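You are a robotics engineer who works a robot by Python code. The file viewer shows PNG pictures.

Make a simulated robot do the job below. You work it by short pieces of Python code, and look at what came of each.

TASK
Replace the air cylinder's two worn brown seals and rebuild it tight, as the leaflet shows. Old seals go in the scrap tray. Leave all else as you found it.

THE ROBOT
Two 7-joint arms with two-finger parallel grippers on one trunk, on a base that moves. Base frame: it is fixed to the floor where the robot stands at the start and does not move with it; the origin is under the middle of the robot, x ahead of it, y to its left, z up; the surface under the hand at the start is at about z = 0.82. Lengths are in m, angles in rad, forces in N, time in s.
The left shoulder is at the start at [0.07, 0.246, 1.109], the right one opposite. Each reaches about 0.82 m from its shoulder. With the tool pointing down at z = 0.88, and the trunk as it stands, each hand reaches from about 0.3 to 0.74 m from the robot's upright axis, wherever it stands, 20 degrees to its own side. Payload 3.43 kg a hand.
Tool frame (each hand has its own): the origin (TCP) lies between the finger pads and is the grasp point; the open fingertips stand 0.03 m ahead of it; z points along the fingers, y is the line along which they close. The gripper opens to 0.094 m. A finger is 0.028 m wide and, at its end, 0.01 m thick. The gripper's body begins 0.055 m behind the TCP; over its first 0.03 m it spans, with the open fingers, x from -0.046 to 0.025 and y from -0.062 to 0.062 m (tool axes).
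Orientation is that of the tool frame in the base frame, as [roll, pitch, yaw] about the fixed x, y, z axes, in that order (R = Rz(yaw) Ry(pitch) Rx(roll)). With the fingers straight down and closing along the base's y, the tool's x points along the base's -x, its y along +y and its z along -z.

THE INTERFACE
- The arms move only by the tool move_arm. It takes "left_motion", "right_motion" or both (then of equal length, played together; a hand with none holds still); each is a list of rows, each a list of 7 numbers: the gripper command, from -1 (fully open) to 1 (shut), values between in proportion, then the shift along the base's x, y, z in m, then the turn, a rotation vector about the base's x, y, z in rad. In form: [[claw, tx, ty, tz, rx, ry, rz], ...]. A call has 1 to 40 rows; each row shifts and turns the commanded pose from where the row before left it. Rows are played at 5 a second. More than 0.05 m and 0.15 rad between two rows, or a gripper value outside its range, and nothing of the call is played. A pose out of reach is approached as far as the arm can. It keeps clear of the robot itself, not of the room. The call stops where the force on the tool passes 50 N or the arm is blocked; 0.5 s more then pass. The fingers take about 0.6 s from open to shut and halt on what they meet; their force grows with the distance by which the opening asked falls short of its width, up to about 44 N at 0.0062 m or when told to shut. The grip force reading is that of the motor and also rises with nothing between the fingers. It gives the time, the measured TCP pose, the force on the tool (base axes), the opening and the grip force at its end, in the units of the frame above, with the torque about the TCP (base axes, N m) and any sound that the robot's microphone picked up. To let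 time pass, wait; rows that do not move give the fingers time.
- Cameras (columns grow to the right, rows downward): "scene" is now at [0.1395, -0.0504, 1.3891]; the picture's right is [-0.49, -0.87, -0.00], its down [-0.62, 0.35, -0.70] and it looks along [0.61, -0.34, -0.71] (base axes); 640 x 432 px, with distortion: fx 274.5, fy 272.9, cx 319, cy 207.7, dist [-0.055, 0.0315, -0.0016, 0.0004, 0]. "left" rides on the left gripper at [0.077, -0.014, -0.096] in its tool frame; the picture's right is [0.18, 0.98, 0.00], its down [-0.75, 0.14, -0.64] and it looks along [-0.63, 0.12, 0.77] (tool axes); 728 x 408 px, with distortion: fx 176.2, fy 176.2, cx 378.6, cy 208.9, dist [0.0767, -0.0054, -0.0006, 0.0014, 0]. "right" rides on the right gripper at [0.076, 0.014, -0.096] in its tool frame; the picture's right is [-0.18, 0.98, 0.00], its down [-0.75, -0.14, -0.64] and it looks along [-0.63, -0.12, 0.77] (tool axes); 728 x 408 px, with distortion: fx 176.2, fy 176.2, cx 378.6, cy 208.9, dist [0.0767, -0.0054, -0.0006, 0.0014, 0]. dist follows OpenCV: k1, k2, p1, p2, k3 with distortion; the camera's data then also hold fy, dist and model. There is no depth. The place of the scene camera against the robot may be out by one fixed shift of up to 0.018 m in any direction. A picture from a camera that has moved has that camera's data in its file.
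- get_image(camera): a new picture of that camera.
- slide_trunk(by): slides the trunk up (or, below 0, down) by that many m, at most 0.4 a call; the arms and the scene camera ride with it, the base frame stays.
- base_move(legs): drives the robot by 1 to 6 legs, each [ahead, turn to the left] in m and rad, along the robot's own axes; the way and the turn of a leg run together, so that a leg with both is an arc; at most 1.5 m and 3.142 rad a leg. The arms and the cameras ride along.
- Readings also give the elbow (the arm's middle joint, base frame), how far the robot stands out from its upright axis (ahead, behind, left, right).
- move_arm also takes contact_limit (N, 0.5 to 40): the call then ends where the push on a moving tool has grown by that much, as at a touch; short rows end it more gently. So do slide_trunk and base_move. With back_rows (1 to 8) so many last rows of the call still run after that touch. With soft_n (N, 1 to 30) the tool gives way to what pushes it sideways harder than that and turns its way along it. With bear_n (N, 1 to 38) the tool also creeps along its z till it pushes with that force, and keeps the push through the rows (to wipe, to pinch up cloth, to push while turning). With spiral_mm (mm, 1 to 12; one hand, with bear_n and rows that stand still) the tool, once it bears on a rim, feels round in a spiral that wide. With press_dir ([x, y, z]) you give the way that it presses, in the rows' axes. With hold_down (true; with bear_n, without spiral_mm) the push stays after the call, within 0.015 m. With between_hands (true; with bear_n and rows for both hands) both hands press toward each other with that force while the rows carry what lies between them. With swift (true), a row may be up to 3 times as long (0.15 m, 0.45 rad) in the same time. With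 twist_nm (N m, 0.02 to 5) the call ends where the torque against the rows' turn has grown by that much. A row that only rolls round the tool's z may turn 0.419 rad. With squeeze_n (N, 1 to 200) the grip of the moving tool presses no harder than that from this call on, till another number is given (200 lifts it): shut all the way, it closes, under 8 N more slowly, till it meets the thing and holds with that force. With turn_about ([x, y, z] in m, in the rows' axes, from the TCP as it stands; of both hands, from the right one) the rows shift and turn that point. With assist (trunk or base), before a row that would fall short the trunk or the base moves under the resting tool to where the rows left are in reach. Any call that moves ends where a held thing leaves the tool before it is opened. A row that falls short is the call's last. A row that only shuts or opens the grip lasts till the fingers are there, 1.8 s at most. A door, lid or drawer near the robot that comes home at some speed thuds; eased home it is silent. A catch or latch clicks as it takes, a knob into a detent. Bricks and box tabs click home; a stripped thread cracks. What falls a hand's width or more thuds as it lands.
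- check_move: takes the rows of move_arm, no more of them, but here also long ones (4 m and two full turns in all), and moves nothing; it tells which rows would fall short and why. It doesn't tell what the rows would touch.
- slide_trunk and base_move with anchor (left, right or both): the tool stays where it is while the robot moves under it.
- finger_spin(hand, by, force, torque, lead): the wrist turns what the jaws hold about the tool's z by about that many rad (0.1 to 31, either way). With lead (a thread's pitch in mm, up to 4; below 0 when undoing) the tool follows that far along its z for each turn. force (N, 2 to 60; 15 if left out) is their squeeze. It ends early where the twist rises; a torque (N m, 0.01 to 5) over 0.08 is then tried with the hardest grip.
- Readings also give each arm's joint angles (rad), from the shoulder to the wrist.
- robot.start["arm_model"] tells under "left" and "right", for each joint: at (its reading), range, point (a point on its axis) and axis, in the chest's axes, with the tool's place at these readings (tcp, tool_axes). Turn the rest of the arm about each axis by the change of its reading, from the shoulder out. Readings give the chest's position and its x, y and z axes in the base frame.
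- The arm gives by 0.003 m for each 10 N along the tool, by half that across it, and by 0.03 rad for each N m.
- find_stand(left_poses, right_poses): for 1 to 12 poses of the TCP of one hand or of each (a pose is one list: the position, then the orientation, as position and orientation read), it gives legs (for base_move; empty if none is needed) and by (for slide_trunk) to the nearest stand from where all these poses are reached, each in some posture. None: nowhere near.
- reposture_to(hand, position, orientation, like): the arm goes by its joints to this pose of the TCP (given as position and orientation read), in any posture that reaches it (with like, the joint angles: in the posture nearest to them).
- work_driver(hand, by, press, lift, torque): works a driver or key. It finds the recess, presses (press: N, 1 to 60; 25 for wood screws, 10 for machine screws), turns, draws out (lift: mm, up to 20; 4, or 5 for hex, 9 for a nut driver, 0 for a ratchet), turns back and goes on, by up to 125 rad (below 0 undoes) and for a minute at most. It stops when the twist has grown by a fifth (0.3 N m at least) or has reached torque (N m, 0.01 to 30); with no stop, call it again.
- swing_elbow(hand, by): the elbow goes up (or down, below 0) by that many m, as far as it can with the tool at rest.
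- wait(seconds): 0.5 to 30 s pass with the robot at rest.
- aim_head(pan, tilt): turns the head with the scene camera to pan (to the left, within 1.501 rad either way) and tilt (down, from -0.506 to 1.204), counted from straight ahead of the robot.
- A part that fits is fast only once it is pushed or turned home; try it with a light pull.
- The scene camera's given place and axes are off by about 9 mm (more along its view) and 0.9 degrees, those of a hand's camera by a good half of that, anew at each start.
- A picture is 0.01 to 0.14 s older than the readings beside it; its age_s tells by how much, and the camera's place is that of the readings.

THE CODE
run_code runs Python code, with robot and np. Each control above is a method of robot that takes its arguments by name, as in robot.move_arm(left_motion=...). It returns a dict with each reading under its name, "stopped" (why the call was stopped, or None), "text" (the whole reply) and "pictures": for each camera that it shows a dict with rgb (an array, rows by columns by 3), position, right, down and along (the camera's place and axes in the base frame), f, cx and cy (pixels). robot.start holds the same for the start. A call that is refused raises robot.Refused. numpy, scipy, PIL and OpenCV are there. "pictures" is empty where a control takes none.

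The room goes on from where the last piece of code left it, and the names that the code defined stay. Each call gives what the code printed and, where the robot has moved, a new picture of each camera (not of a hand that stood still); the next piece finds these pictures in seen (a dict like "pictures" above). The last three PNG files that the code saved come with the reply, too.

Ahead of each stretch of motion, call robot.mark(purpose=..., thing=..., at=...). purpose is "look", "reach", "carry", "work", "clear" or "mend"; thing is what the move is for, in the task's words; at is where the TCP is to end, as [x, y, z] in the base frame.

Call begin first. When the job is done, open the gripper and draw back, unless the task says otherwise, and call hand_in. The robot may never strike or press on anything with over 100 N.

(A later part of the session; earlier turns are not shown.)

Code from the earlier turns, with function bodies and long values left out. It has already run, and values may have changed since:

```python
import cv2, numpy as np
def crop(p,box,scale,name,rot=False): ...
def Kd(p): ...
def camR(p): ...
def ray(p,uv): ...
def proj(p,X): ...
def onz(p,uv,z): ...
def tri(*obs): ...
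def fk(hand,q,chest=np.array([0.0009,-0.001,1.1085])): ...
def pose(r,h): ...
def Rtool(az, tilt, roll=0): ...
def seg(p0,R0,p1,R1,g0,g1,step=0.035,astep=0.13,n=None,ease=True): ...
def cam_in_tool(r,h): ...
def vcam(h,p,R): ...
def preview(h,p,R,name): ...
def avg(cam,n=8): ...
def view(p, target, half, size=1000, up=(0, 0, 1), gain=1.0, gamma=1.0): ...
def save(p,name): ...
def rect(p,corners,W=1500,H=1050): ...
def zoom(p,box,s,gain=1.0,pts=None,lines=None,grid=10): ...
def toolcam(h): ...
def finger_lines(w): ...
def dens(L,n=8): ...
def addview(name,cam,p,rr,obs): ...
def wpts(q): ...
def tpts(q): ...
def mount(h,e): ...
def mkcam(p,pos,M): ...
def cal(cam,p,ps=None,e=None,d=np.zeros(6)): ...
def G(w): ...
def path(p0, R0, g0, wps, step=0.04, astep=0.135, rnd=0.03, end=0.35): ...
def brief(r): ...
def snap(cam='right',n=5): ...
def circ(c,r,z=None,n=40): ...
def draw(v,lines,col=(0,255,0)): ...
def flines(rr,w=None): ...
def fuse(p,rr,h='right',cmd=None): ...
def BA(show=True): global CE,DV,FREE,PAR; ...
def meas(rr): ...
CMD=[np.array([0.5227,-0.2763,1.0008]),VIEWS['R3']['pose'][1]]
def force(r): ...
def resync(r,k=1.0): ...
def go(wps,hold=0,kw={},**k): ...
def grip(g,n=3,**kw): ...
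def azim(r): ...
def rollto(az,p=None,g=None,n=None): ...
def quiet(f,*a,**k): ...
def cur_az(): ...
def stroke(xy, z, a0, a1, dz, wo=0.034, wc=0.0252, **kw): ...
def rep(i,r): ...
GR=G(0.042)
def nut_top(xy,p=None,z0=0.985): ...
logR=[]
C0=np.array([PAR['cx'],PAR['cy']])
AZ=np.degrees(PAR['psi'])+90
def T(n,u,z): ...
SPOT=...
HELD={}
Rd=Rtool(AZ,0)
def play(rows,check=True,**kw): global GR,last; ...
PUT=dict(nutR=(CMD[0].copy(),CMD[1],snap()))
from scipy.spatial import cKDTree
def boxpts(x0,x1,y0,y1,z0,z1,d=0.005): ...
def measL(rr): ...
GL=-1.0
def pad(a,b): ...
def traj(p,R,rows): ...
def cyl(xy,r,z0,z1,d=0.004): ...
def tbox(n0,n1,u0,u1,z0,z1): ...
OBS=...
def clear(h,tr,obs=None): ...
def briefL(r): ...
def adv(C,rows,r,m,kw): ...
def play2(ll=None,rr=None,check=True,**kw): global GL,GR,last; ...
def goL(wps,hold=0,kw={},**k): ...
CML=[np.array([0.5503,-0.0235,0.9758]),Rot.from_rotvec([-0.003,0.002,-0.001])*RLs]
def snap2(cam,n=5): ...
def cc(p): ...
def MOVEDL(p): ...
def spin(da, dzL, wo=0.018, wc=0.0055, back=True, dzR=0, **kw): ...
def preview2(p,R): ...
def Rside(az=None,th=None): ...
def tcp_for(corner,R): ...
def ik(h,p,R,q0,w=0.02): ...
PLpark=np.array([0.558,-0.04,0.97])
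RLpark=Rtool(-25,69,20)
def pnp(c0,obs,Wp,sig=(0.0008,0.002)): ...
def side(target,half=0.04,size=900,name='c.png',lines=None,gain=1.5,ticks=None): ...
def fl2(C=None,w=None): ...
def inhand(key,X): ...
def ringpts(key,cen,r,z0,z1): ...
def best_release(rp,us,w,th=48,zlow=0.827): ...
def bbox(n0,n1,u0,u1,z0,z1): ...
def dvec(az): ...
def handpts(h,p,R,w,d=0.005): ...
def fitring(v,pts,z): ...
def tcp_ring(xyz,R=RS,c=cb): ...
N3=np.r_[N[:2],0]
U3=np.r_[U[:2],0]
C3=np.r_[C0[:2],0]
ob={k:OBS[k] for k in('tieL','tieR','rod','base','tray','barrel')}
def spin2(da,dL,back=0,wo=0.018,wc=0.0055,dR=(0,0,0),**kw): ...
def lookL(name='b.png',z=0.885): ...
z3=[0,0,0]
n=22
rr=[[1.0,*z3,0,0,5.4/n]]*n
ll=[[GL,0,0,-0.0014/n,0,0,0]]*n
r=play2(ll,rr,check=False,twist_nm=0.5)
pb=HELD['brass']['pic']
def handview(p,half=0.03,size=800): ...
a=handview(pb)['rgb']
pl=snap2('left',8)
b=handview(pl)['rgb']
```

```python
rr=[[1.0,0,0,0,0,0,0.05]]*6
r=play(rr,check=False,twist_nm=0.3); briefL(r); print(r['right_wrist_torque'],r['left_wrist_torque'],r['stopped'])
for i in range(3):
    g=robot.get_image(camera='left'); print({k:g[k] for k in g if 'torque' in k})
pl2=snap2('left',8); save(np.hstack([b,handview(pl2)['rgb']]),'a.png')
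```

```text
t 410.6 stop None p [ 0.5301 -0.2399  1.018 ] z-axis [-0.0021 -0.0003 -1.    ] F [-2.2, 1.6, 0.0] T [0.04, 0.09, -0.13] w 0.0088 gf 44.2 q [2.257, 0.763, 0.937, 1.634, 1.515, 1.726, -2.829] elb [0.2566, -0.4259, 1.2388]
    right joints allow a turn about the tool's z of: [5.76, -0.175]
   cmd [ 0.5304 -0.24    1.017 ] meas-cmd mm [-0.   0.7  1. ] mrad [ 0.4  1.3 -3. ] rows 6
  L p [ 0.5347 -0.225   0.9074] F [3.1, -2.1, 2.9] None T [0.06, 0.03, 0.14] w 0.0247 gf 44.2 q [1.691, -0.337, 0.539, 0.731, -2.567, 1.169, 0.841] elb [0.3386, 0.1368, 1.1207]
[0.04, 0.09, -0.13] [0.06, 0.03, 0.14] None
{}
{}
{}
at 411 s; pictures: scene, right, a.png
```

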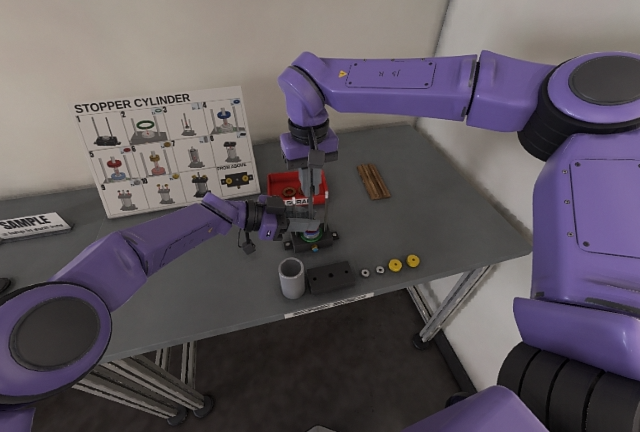

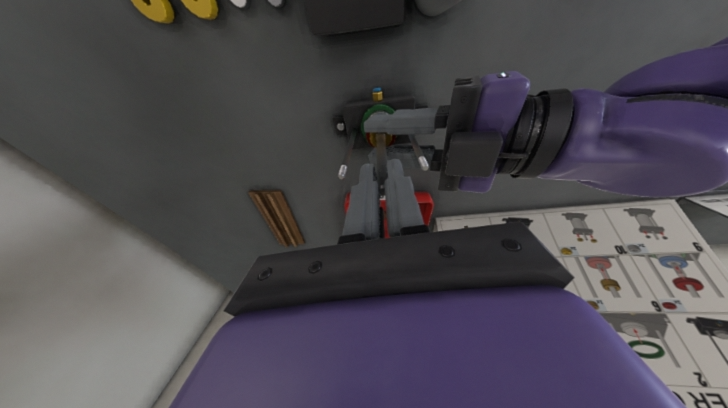

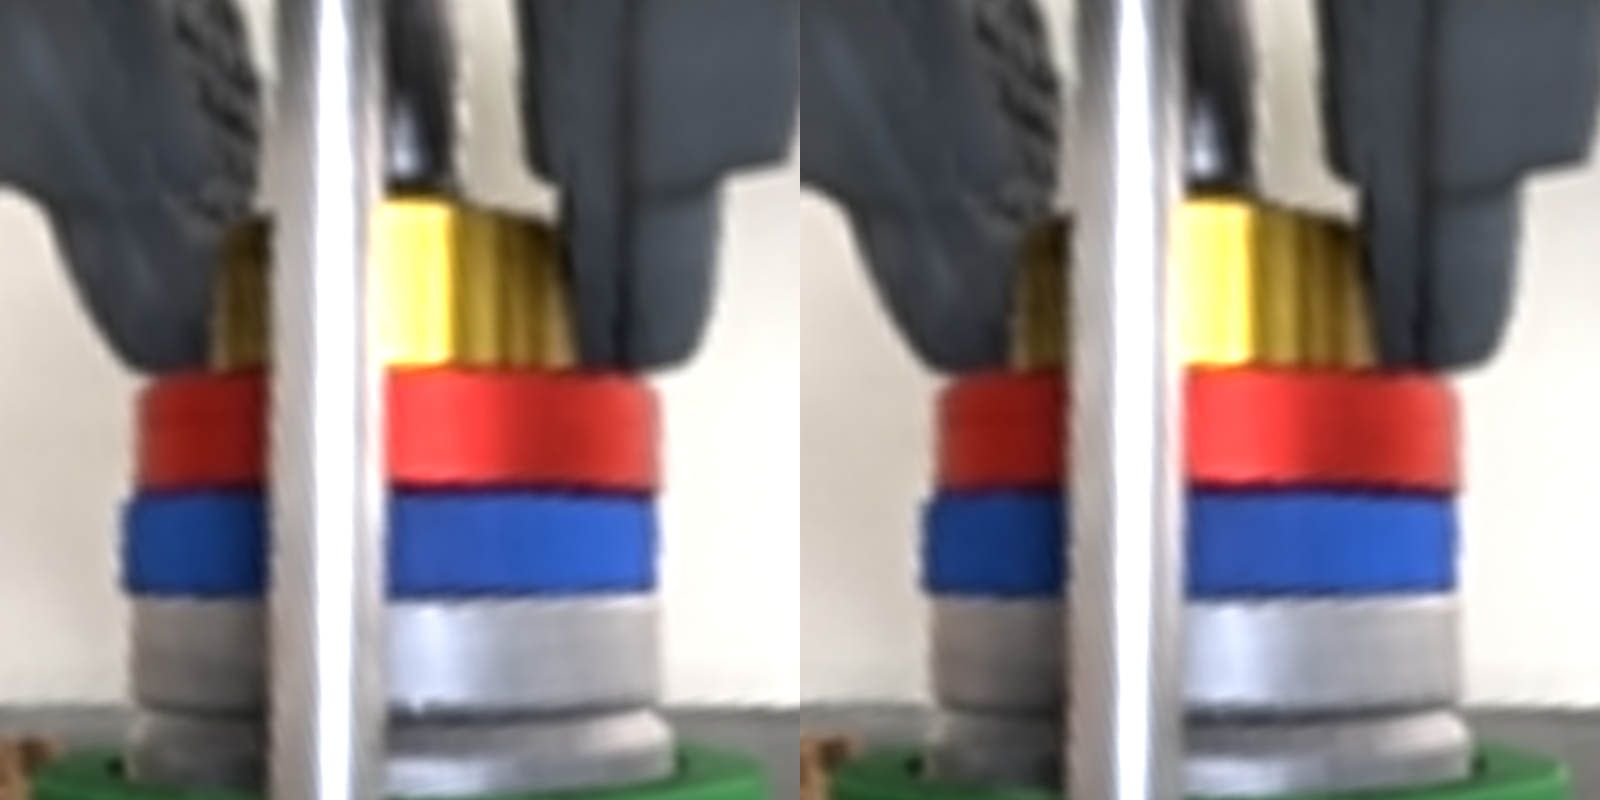

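```python
A=handview(pb)['rgb'].astype(float); B=handview(pl2)['rgb'].astype(float); B1=b.astype(float)
def edge(im,x0,x1,y0,y1,ch):
    out=[]
    for x in range(x0,x1,4):
        pr_=ch(im[y0:y1,x-2:x+3].mean(1)); g=np.abs(np.gradient(pr_)); g=np.maximum(g-0.25*g.max(),0)
        out.append(y0+(g*np.arange(len(g))).sum()/g.sum())
    return np.mean(out)
yel=lambda c:(c[:,0]+c[:,1])/2-c[:,2]
red=lambda c:c[:,0]-c[:,1]
lum=lambda c:c.mean(1)
for nm,im in(('orig',A),('now1',B1),('now2',B)):
    print(nm,'nut top',edge(im,395,445,165,235,yel),edge(im,470,530,175,245,yel),'red top',edge(im,400,560,340,400,red),'red bot',edge(im,400,600,455,520,lambda c:c[:,0]),'flange top',edge(im,400,600,565,630,lambda c:c[:,1]))
print(hasattr(robot,'finger_spin'))
```

```text
orig nut top 195.16779345089174 212.67802193699347 red top 366.0186217293058 red bot 478.1152528607459 flange top 597.2451379295603
now1 nut top 199.80699151726492 216.06368833064013 red top 367.77173180984397 red bot 481.61469860625346 flange top 599.5185063983249
now2 nut top 198.84371101897912 216.2563884635534 red top 367.30957110618476 red bot 481.1742678222872 flange top 599.5249119800523
True
at 411 s; pictures: none, as the robot has not moved
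```

```python
def plan_spin(p0,R0,g0,wps,n):
    # top-down path with a large roll: wps = (pos, total turn about z so far, grip, time share)
    T=np.array([0]+[w[3] for w in wps],float); P=np.array([p0]+[w[0] for w in wps]); A=np.array([0]+[w[1] for w in wps]); Gs=np.array([g0]+[w[2] for w in wps])
    from scipy.interpolate import PchipInterpolator as PI
    s=np.linspace(0,1,n+1); s=s*0.55+0.45*(s*s*(3-2*s))
    p=PI(T,P)(s); a=PI(T,A)(s); g=np.interp(s,T,Gs)
    return [[float(g[i+1]),*(p[i+1]-p[i]).tolist(),0,0,float(a[i+1]-a[i])] for i in range(n)]
PB=np.array(PUT['barrel'][0]); print(PB,cur_az())
turn=-np.radians((cur_az()-AZ)%360); print(turn)
preB=PB+[0,0,0.028]
rr=plan_spin(CMD[0],CMD[1],G(0.02),[(C3+[0,0,1.065],turn*0.25,G(0.025),0.25),(C3-0.06*N3+0.02*U3+[0,0,1.075],turn*0.62,G(0.05),0.55),(PB+[0,0,0.10],turn*0.95,G(0.064),0.8),(preB,turn,G(0.064),1.0)],22)
ll=path(CML[0],CML[1],G(0.04),[(CML[0]+0.075*U3+[0,0,0.015],None,None),(C3+0.135*U3+[0,0,0.96],Rtool(-78,70,6),None),(PLpark,RLpark,G(0.06))],step=0.035,astep=0.145,rnd=0.025)
print(len(ll),len(rr),np.abs(np.array(rr)[:,6]).max(),np.linalg.norm(np.array(rr)[:,1:4],axis=1).max())
ll,rr=pad(ll,rr)
print(robot.check_move(left_motion=ll,right_motion=rr)['text'])
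tR=traj(CMD[0],CMD[1],rr); tL=traj(CML[0],CML[1],ll)
ob['flange']=OBS['flange']
print(clear('right',tR,ob)); print(clear('left',tL,ob))
print([round(float(cKDTree(handpts('right',*a)).query(handpts('left',*b))[0].min()),3) for a,b in zip(tR,tL)])
print((tR[-1][1]*Rd.inv()).as_rotvec())
print(cKDTree(handpts('right',PB,Rd,0.064)).query(handpts('left',PLpark,RLpark,0.06))[0].min())
print(pad([[1,1,1,1,1,1,1]],[[0]*7]*3))
```

```text
[ 0.4312 -0.1431  0.9222] -8.993768167907326
-4.799410105970928
13 22 0.4185777688813572 0.024823892834535597
every row is in reach
{'table': 0.1002, 'tieL': 0.0177, 'tieR': 0.0176, 'rod': 0.0054, 'base': 0.0867, 'tray': 0.1774, 'barrel': 0.0163, 'flange': 0.0924}
{'table': 0.0172, 'tieL': 0.0161, 'tieR': 0.0369, 'rod': 0.0141, 'base': 0.0373, 'tray': 0.0902, 'barrel': 0.0377, 'flange': 0.0193}
[0.052, 0.077, 0.092, 0.097, 0.101, 0.107, 0.117, 0.125, 0.125, 0.121, 0.111, 0.104, 0.088, 0.07, 0.056, 0.051, 0.052, 0.054, 0.049, 0.042, 0.036, 0.032]
[ 0.  0. -0.]
0.03132495924343811
([[1, 1, 1, 1, 1, 1, 1], [1, 0, 0, 0, 0, 0, 0], [1, 0, 0, 0, 0, 0, 0]], [[0, 0, 0, 0, 0, 0, 0], [0, 0, 0, 0, 0, 0, 0], [0, 0, 0, 0, 0, 0, 0]])
at 411 s; pictures: scene
```

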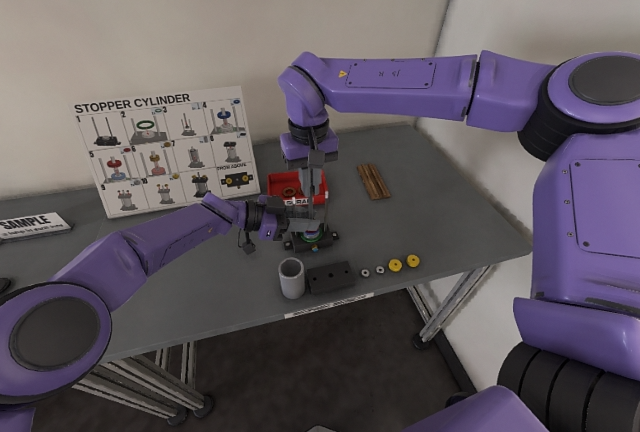

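```python
robot.mark(purpose='clear',thing='brass nut',at=(PLpark+[0,0.015,0]).tolist())
z6=[0]*6
r=play2([[1.0,*z6]]+[[G(0.04),*z6]]*2,[[G(0.02),*z6]]*3,check=False)
pl,v2=lookL('b.png',0.875)
pr=snap2('right'); v=view(cc(pr),[*C0[:2],0.87],0.04,800,gain=1.8); save(v,'a.png')
```

```text
t 411.8 stop None p [ 0.5304 -0.2394  1.0174] z-axis [-0.0021 -0.0003 -1.    ] F [0.9, -0.3, -0.5] T [0.01, -0.02, 0.0] w 0.0199 gf 0.1 q [2.257, 0.763, 0.937, 1.632, 1.515, 1.728, -2.831] elb [0.2554, -0.4278, 1.2393]
    right_mean force: [-0.33, 0.16, 0.0]
    right joints allow a turn about the tool's z of: [5.76, -0.175]
   cmd [ 0.5304 -0.24    1.017 ] meas-cmd mm [0.3 0.8 0.8] mrad [ 0.5  1.7 -3.4] rows 3
  L p [ 0.5353 -0.2235  0.9057] F [0.5, 0.0, -0.9] [0.85, -0.69, 1.39] T [-0.04, 0.01, -0.01] w 0.0395 gf 0.1 q [1.686, -0.339, 0.539, 0.726, -2.569, 1.175, 0.838] elb [0.3375, 0.1346, 1.1143]
   cmd [ 0.5357 -0.2244  0.907 ] meas-cmd mm [-0.6  0.8 -1. ] mrad [-5.5 -0.1 -1.4] rows 3
at 412 s; pictures: scene, right, left, b.png, a.png
```

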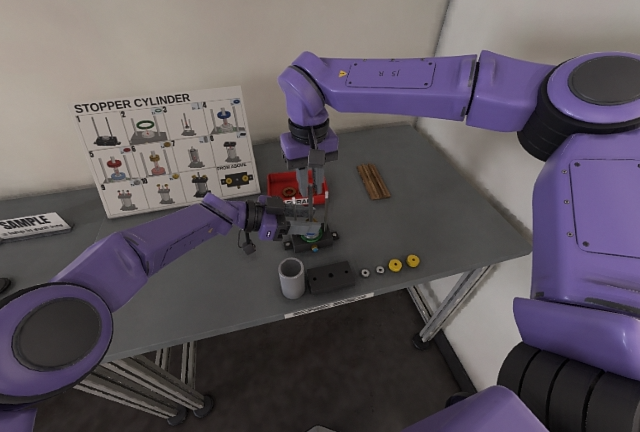

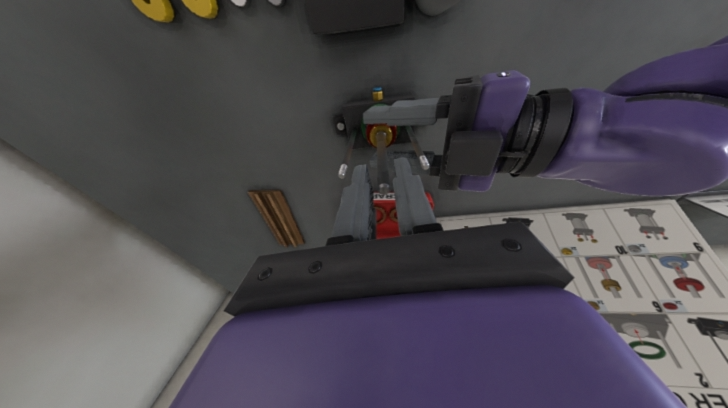

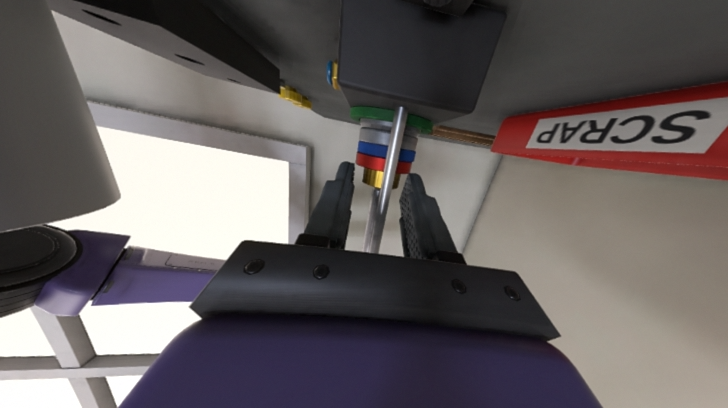

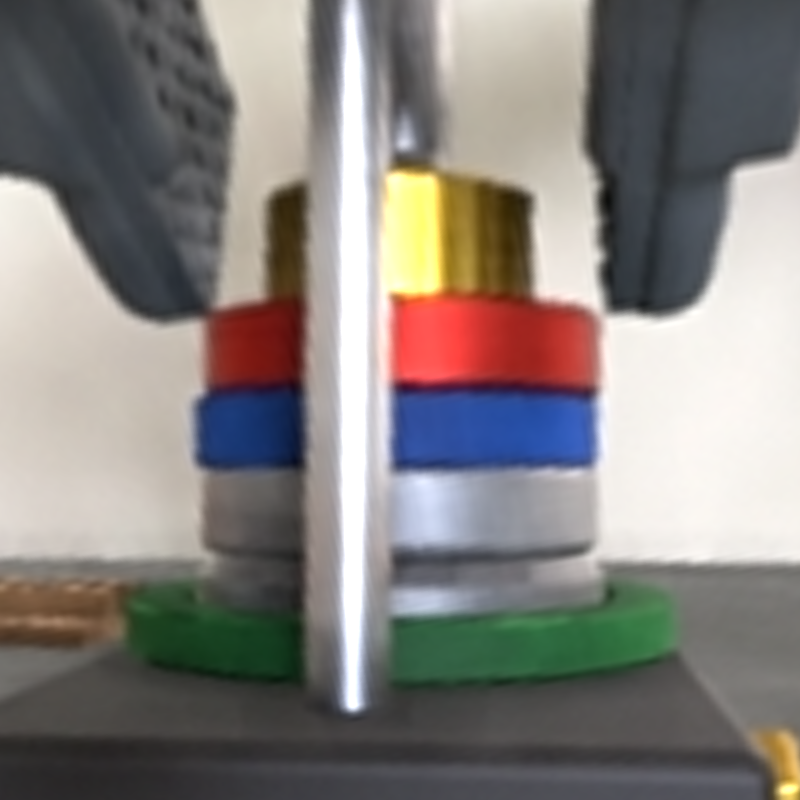

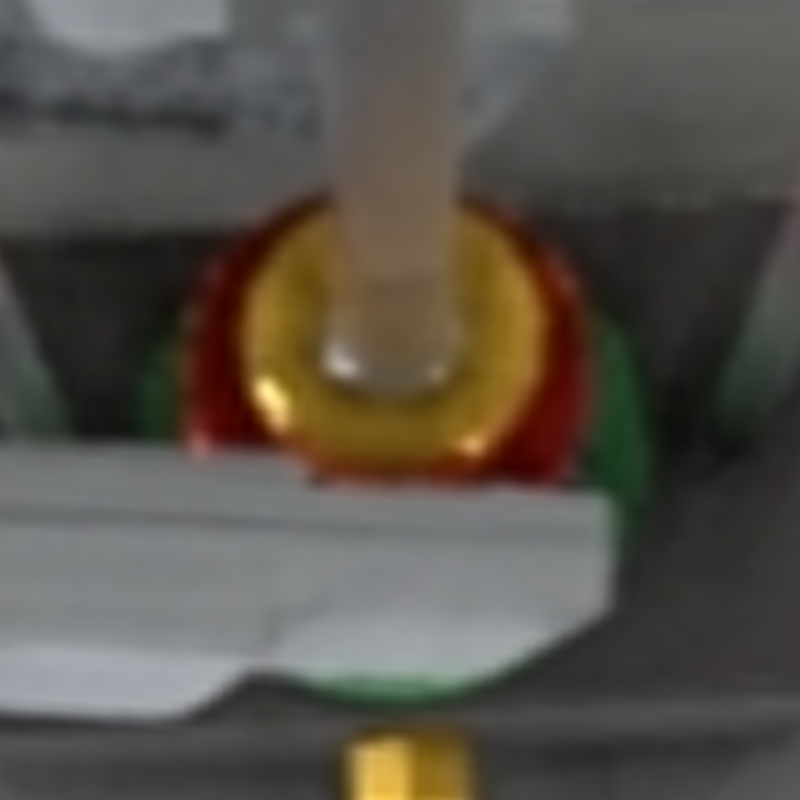

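```python
PL2=PLpark+[0,0.015,0]
rr=plan_spin(CMD[0],CMD[1],G(0.02),[(C3+[0,0,1.065],turn*0.2,G(0.025),0.25),(C3-0.06*N3+0.02*U3+[0,0,1.075],turn*0.54,G(0.05),0.55),(PB+[0,0,0.10],turn*0.83,G(0.064),0.8),(preB,turn,G(0.064),1.0)],22)
ll=[[G(0.055),0,0,0.002,0,0,0]]+path(CML[0]+[0,0,0.002],CML[1],G(0.055),[(CML[0]+0.075*U3+[0,0,0.015],None,None),(C3+0.135*U3+[0,0,0.96],Rtool(-78,70,6),None),(PL2,RLpark,G(0.06))],step=0.035,astep=0.145,rnd=0.025)
print(np.abs(np.array(rr)[:,6]).max())
ll,rr=pad(ll,rr)
tR=traj(CMD[0],CMD[1],rr); tL=traj(CML[0],CML[1],ll)
c1=clear('right',tR,ob); c2=clear('left',tL,ob); c3=min(float(cKDTree(handpts('right',*a)).query(handpts('left',*b))[0].min()) for a,b in zip(tR,tL)); print(c1,c2,c3)
assert c3>0.03 and min(c2.values())>0.01
robot.mark(purpose='reach',thing='barrel',at=PB.tolist())
r=play2(ll,rr,swift=True)
pr=snap2('right'); pl=snap2('left')
v=view(cc(pr),[*SPOT['barrel'],0.9065],0.05,800,gain=1.4); save(draw(v,fl2()+[circ([*SPOT['barrel'],0.9065],0.025)]),'a.png')
v2=view(cc(pl),[*C0[:2],0.915],0.11,1000,gain=1.4); save(v2,'b.png')
```

```text
0.3195159181087346
{'table': 0.1002, 'tieL': 0.0177, 'tieR': 0.0176, 'rod': 0.0053, 'base': 0.0867, 'tray': 0.177, 'barrel': 0.0163, 'flange': 0.0924} {'table': 0.0162, 'tieL': 0.0136, 'tieR': 0.0301, 'rod': 0.0216, 'base': 0.0362, 'tray': 0.088, 'barrel': 0.0343, 'flange': 0.0197} 0.03945568746631291
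t 417.1 stop None p [ 0.4321 -0.1434  0.9523] z-axis [-0.003  -0.0054 -1.    ] F [0.1, 0.3, 0.2] T [0.02, 0.02, -0.01] w 0.0641 gf 0.0 q [2.103, 0.766, 1.093, 2.04, 1.401, 1.592, 2.487] elb [0.2707, -0.428, 1.21]
    right joints allow a turn about the tool's z of: [0.524, -5.411]
   cmd [ 0.4312 -0.1431  0.9502] meas-cmd mm [1.1 0.1 1.9] mrad [-5.3  3.1  0.8] rows 22
  L p [ 0.5575 -0.0256  0.9702] F [-0.1, -1.0, 0.0] None T [0.0, 0.02, -0.01] w 0.0596 gf 0.0 q [2.496, -0.208, 0.489, 2.005, -0.065, 0.873, -0.799] elb [0.259, 0.1721, 1.3178]
   cmd [ 0.558 -0.025  0.97 ] meas-cmd mm [-0.5 -0.  -0.1] mrad [-5.5 -0.2 -6.6] rows 22
at 417 s; pictures: scene, right, left, a.png, b.png
```

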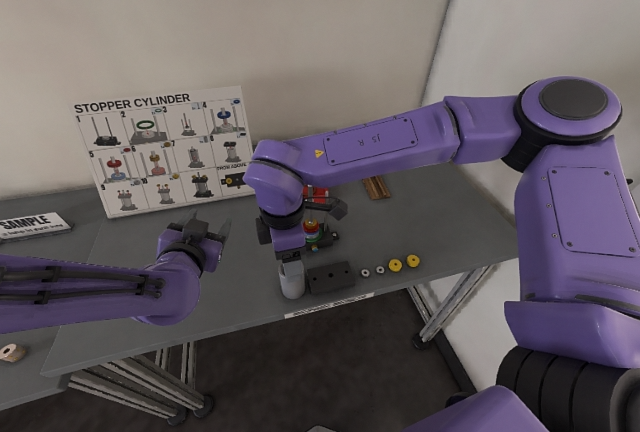

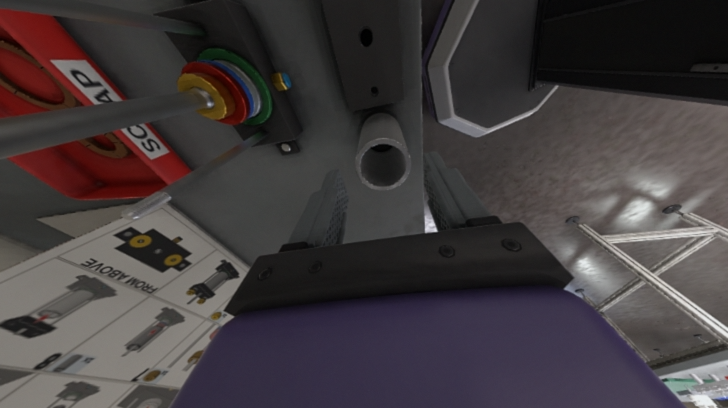

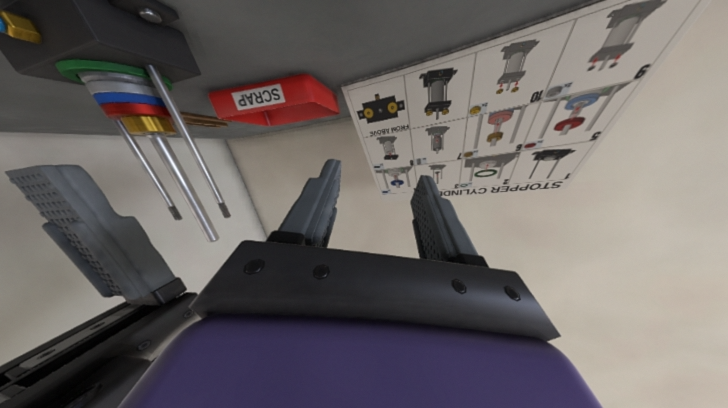

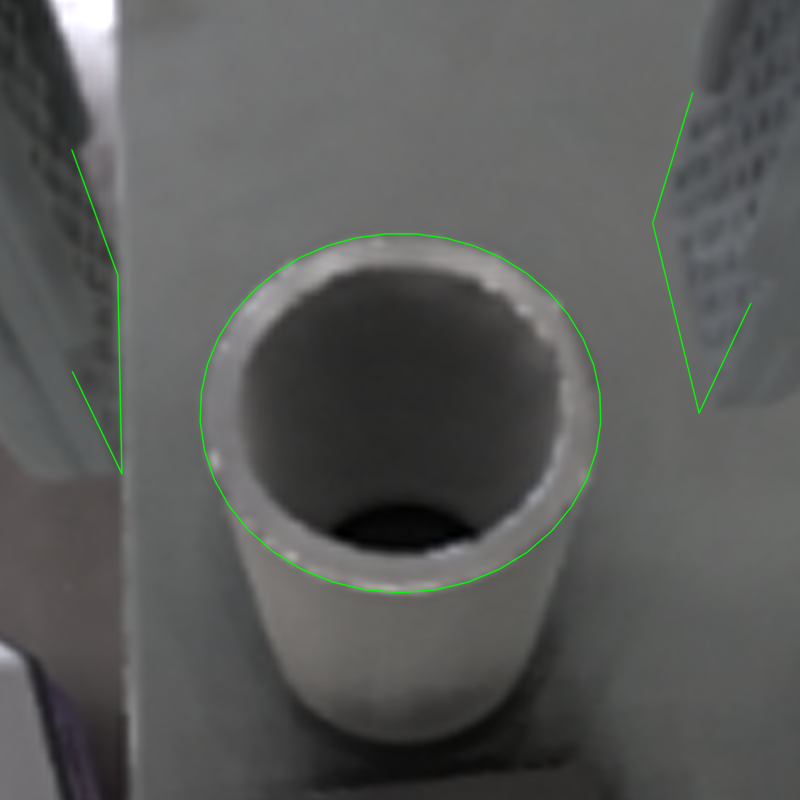

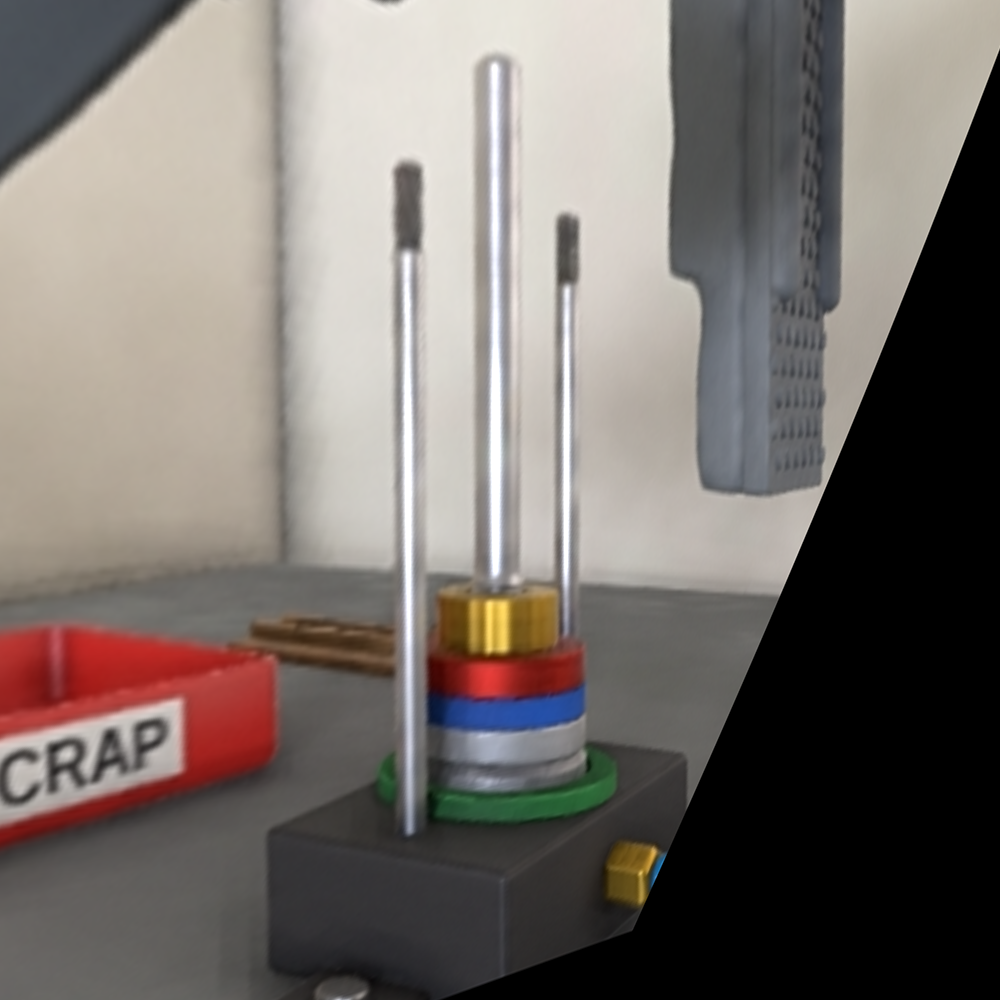

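```python
LCAL=cc(pl)
print(PUT['barrel'][2]['rr']['right_position'],HELD['barrel']['pic']['rr']['right_position'],HELD['barrel']['cmd'][0],HELD['barrel2']['cmd'][0],HELD['barrel2']['pic']['rr']['right_position'])
tg=PB+[-0.0004,0,0]
rows=path(CMD[0],CMD[1],GR,[(tg,Rd,G(0.06))],step=0.015)+[[G(0.043),0,0,0,0,0,0]]*3
r=play(rows)
pr=snap2('right'); HELD['barrel3']=dict(cmd=[CMD[0].copy(),CMD[1]],pic=pr)
def same(p,ref,target,half=0.04,size=800,gain=1.4):
    c=cal('right',p,(HELD[ref]['cmd'][0],HELD[ref]['cmd'][1])); return view(c,target,half,size,gain=gain)
tgt=[*C0[:2],0.9415]
save(np.hstack([same(HELD['barrel']['pic'],'barrel',tgt)['rgb'],same(pr,'barrel',tgt)['rgb']]),'a.png')
```

```text
[0.4307, -0.1419, 0.9223] [0.5289, -0.2391, 0.9568] [ 0.5307 -0.24    0.9585] [ 0.5307 -0.24    1.0085] [0.5293, -0.2411, 1.0072]
t 418.7 stop None p [ 0.4325 -0.1439  0.9231] z-axis [-0.0049 -0.0049 -1.    ] F [-0.3, -0.6, 0.7] T [0.02, 0.0, 0.0] w 0.0494 gf 43.6 q [2.049, 0.761, 1.068, 2.046, 1.365, 1.531, 2.531] elb [0.2769, -0.4253, 1.2005]
    right_mean force: [-0.28, -0.37, 0.69]
    right joints allow a turn about the tool's z of: [0.524, -5.411]
   cmd [ 0.4308 -0.1431  0.9222] meas-cmd mm [ 1.6 -0.3  1. ] mrad [-4.8  4.5 -1.6] rows 5
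at 419 s; pictures: scene, right, a.png
```

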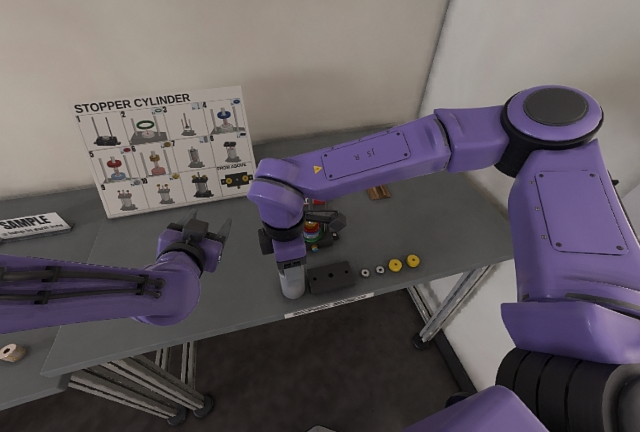

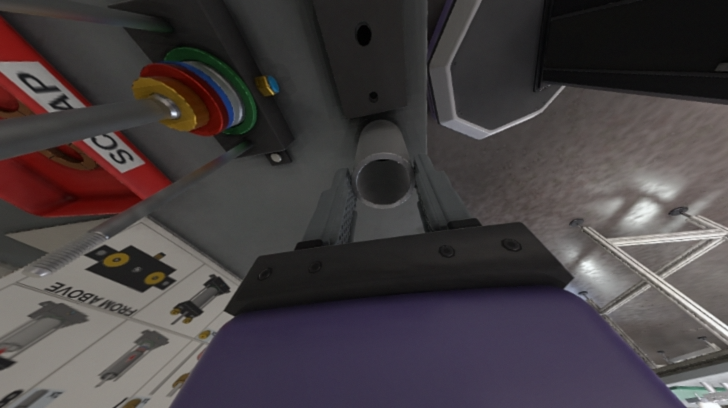

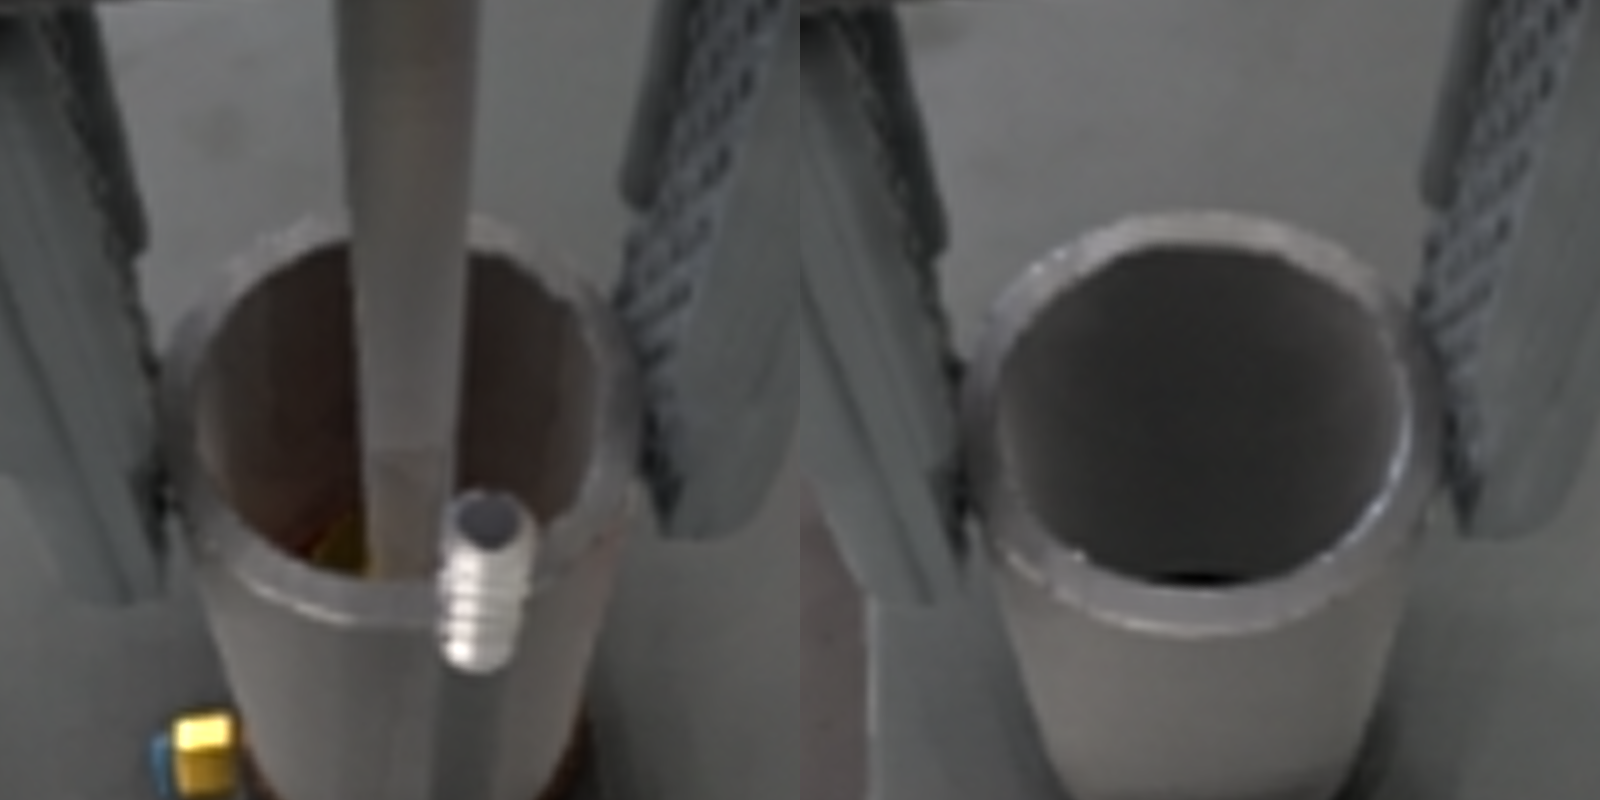

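```python
robot.mark(purpose='carry',thing='barrel',at=[*C0[:2].tolist(),0.9585])
cB=np.r_[C0[:2]+[-0.001,-0.0003],0]
wps=[(np.r_[CMD[0][:2],1.09],None,None),(np.r_[CMD[0][:2]*0.75+cB[:2]*0.25,1.135],None,None),(cB+[0,0,1.14],None,None),(cB+[0,0,0.9905],None,None)]
rows=path(CMD[0],CMD[1],GR,wps,step=0.036,rnd=0.018)
tr=traj(CMD[0],CMD[1],rows)
D=np.vstack([circ([0,0,0],r_,z_) for r_ in(0.0205,0.025) for z_ in np.arange(-0.102,-0.016,0.005)])
tt=cKDTree(np.vstack([OBS['tieR'],OBS['tieL'],OBS['rod']]))
for q,R,w in tr: print(q.round(3),round(tt.query(D+q)[0].min(),4))
print(clear('right',[(a,b_,0.049) for a,b_,_ in tr],{k:OBS[k] for k in('tieL','tieR','rod')}))
r=play(rows+[[GR,0,0,0,0,0,0]])
pr=snap2('right')
v=view(cc(pr),[*C0[:2],0.875],0.04,800,gain=1.8); save(v,'a.png')
pl,vl=side([*C0[:2],0.875],0.04,900,'c.png',lines=[])
```

```text
[ 0.431 -0.143  0.938] 0.0972
[ 0.431 -0.143  0.969] 0.0972
[ 0.431 -0.143  1.005] 0.0972
[ 0.431 -0.143  1.04 ] 0.0972
[ 0.431 -0.143  1.076] 0.0971
[ 0.44  -0.153  1.107] 0.0875
[ 0.457 -0.169  1.132] 0.075
[ 0.482 -0.193  1.137] 0.0457
[ 0.507 -0.218  1.138] 0.0276
[ 0.528 -0.239  1.133] 0.0251
[ 0.53 -0.24  1.1 ] 0.0145
[ 0.53  -0.24   1.064] 0.0075
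[ 0.53  -0.24   1.028] 0.0075
[ 0.53  -0.24   1.003] 0.0075
[ 0.53 -0.24  0.99] 0.0075
{'table': 0.0883, 'tieL': 0.0288, 'tieR': 0.0282, 'rod': 0.0187}
t 422.3 stop None p [ 0.5302 -0.2387  0.9928] z-axis [-0.0049 -0.005  -1.    ] F [0.2, -0.4, -1.3] T [-0.01, 0.0, 0.0] w 0.0494 gf 42.9 q [2.15, 0.799, 1.019, 1.656, 1.422, 1.731, 2.004] elb [0.2644, -0.4334, 1.2174]
    right joints allow a turn about the tool's z of: [1.047, -4.887]
   cmd [ 0.5297 -0.2403  0.9905] meas-cmd mm [0.7 1.9 2.3] mrad [-5.3  4.1  0.1] rows 16
at 422 s; pictures: scene, right, a.png, c.png
```

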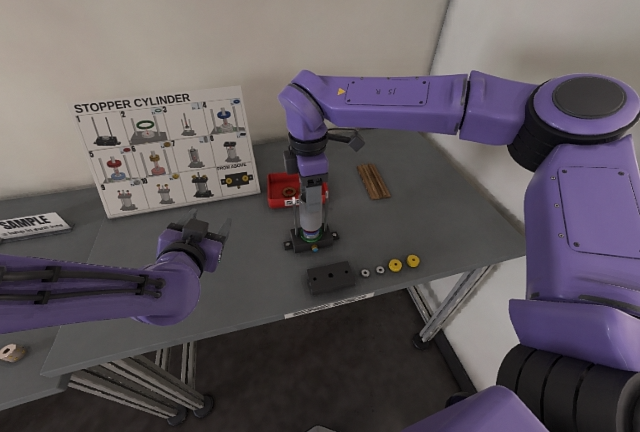

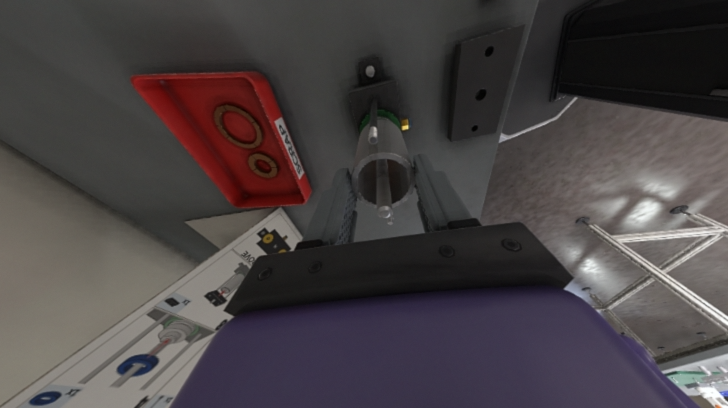

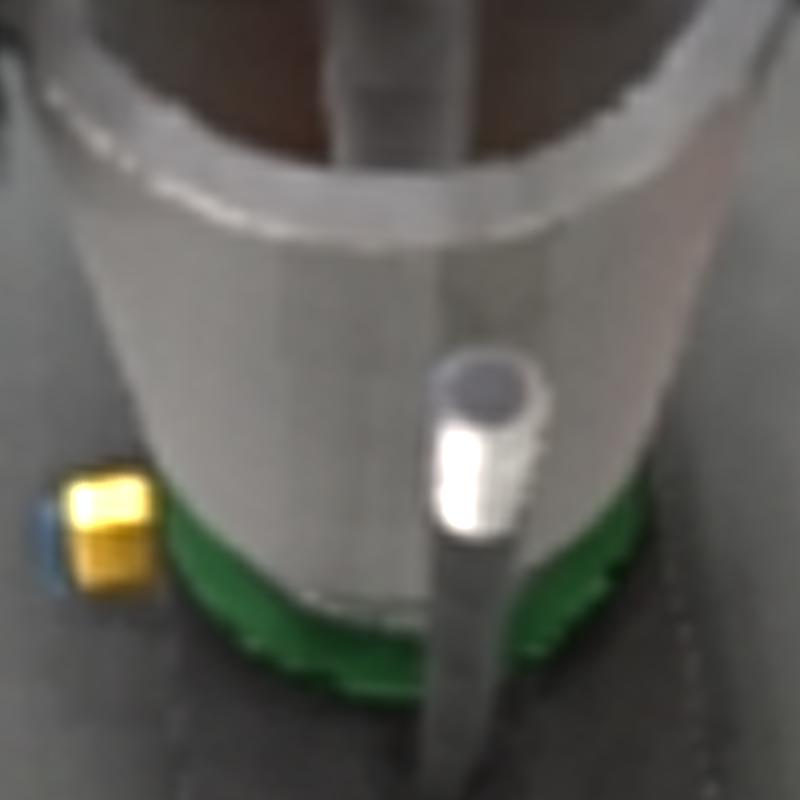

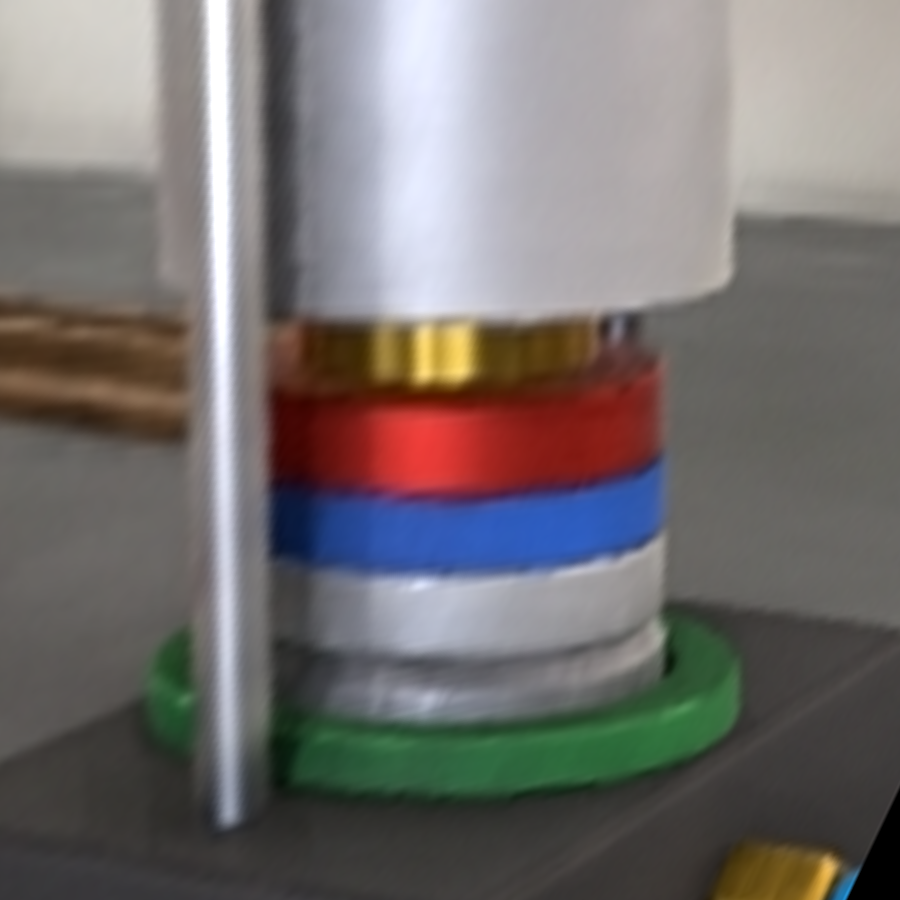

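```python
d=0.0006*N3-0.0003*U3
rows=[[GR,*(d+[0,0,-0.003]),0,0,0]]+[[GR,0,0,-0.003,0,0,0]]*11
r=play(rows,contact_limit=4)
pr=snap2('right')
v=view(cc(pr),[*C0[:2],0.875],0.04,800,gain=1.8); save(v,'a.png')
pl,vl=side([*C0[:2],0.875],0.04,900,'c.png',lines=[])
```

```text
t 423.7 stop stopped in row 5 (right hand): the force on the tool changed by as much as was asked; the commanded pose now lies on the row's line, as far along as the tool got p [ 0.5314 -0.2409  0.9857] z-axis [-0.0049 -0.0049 -1.    ] F [0.1, 0.4, -1.0] T [0.01, -0.03, 0.0] w 0.0494 gf 43.2 q [2.138, 0.805, 1.016, 1.656, 1.421, 1.716, 2.007] elb [0.263, -0.438, 1.2152]
    right joints allow a turn about the tool's z of: [1.047, -4.887]
    stopped in row 5 (right hand): the force on the tool changed by as much as was asked; the commanded pose now lies on the row's line, as far along as the tool got
   cmd [ 0.5303 -0.2408  0.9859] meas-cmd mm [ 1.3  0.  -0. ] mrad [-3.7  4.5 -1.7] rows 12
at 424 s; pictures: scene, right, a.png, c.png
```

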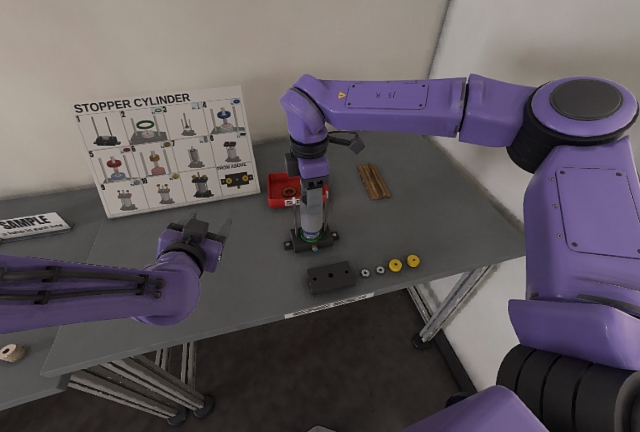

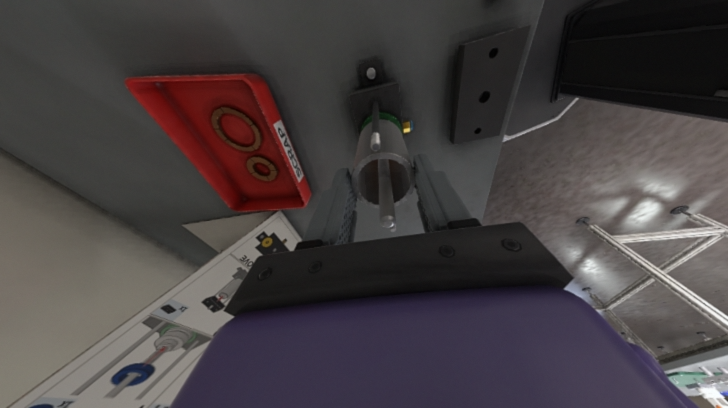

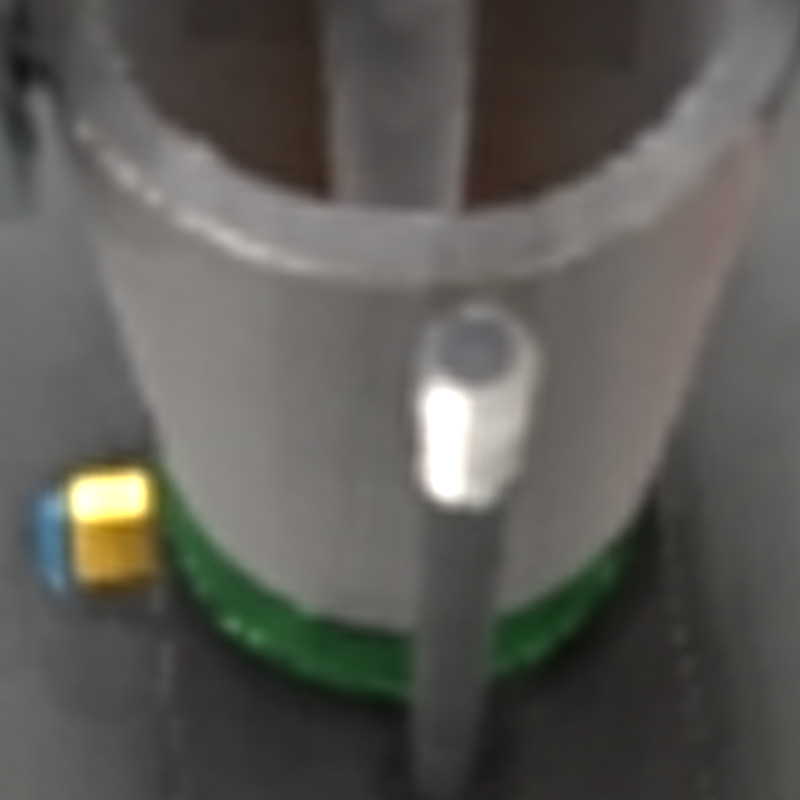

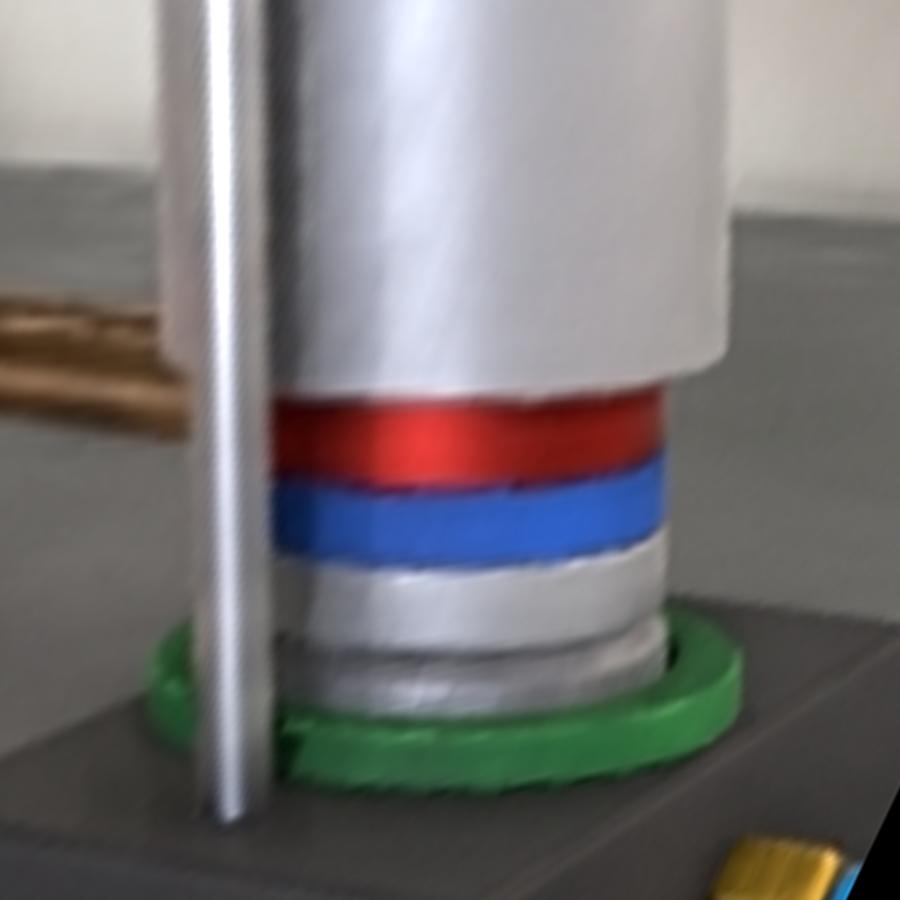

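```python
pr=snap2('right',10); cR=cc(pr); plx=snap('left',10); cL=mkcam(plx,LCAL['position'],camR(LCAL))
def strip(c,z0,z1,half=0.034,res=0.0001,gain=1.5,xy=C0):
    # picture of the vertical plane through the axis, facing the camera
    o=np.array(c['position']); a=np.r_[xy[:2]-o[:2],0]; a/=np.linalg.norm(a); rt=np.cross(a,[0,0,1])
    s=np.arange(-half,half,res); zz=np.arange(z1,z0,-res); S,Z=np.meshgrid(s,zz)
    X=np.r_[xy[:2],0]+S[...,None]*rt+Z[...,None]*[0,0,1]; uv=proj(c,X.reshape(-1,3)).reshape(*S.shape,2).astype(np.float32)
    im=cv2.remap(c['rgbf'].astype(np.float32),uv[...,0],uv[...,1],cv2.INTER_CUBIC)
    return np.clip(im*gain,0,255),s,zz,rt
imR,s,zz,rtR=strip(cR,0.80,1.02,res=0.0002,gain=2); imL,s,zz,rtL=strip(cL,0.80,1.02,res=0.0002)
print(rtR@N3,rtR@U3,rtL@N3,rtL@U3)
sc=snap('scene',10); imS,s,zz,rtS=strip(cc(sc),0.80,1.02,res=0.0002); print(rtS@N3,rtS@U3)
im=np.hstack([imR,imL,imS]).astype(np.uint8).copy()
for k in range(3): im[::6,170+340*k]=(0,255,0)
save(im,'a.png')
```

```text
0.993714213130616 -0.11194669545011347 -0.8788074939742644 -0.47717647525278656
-0.21526485787508948 -0.9765557029499226
at 424 s; pictures: a.png
```

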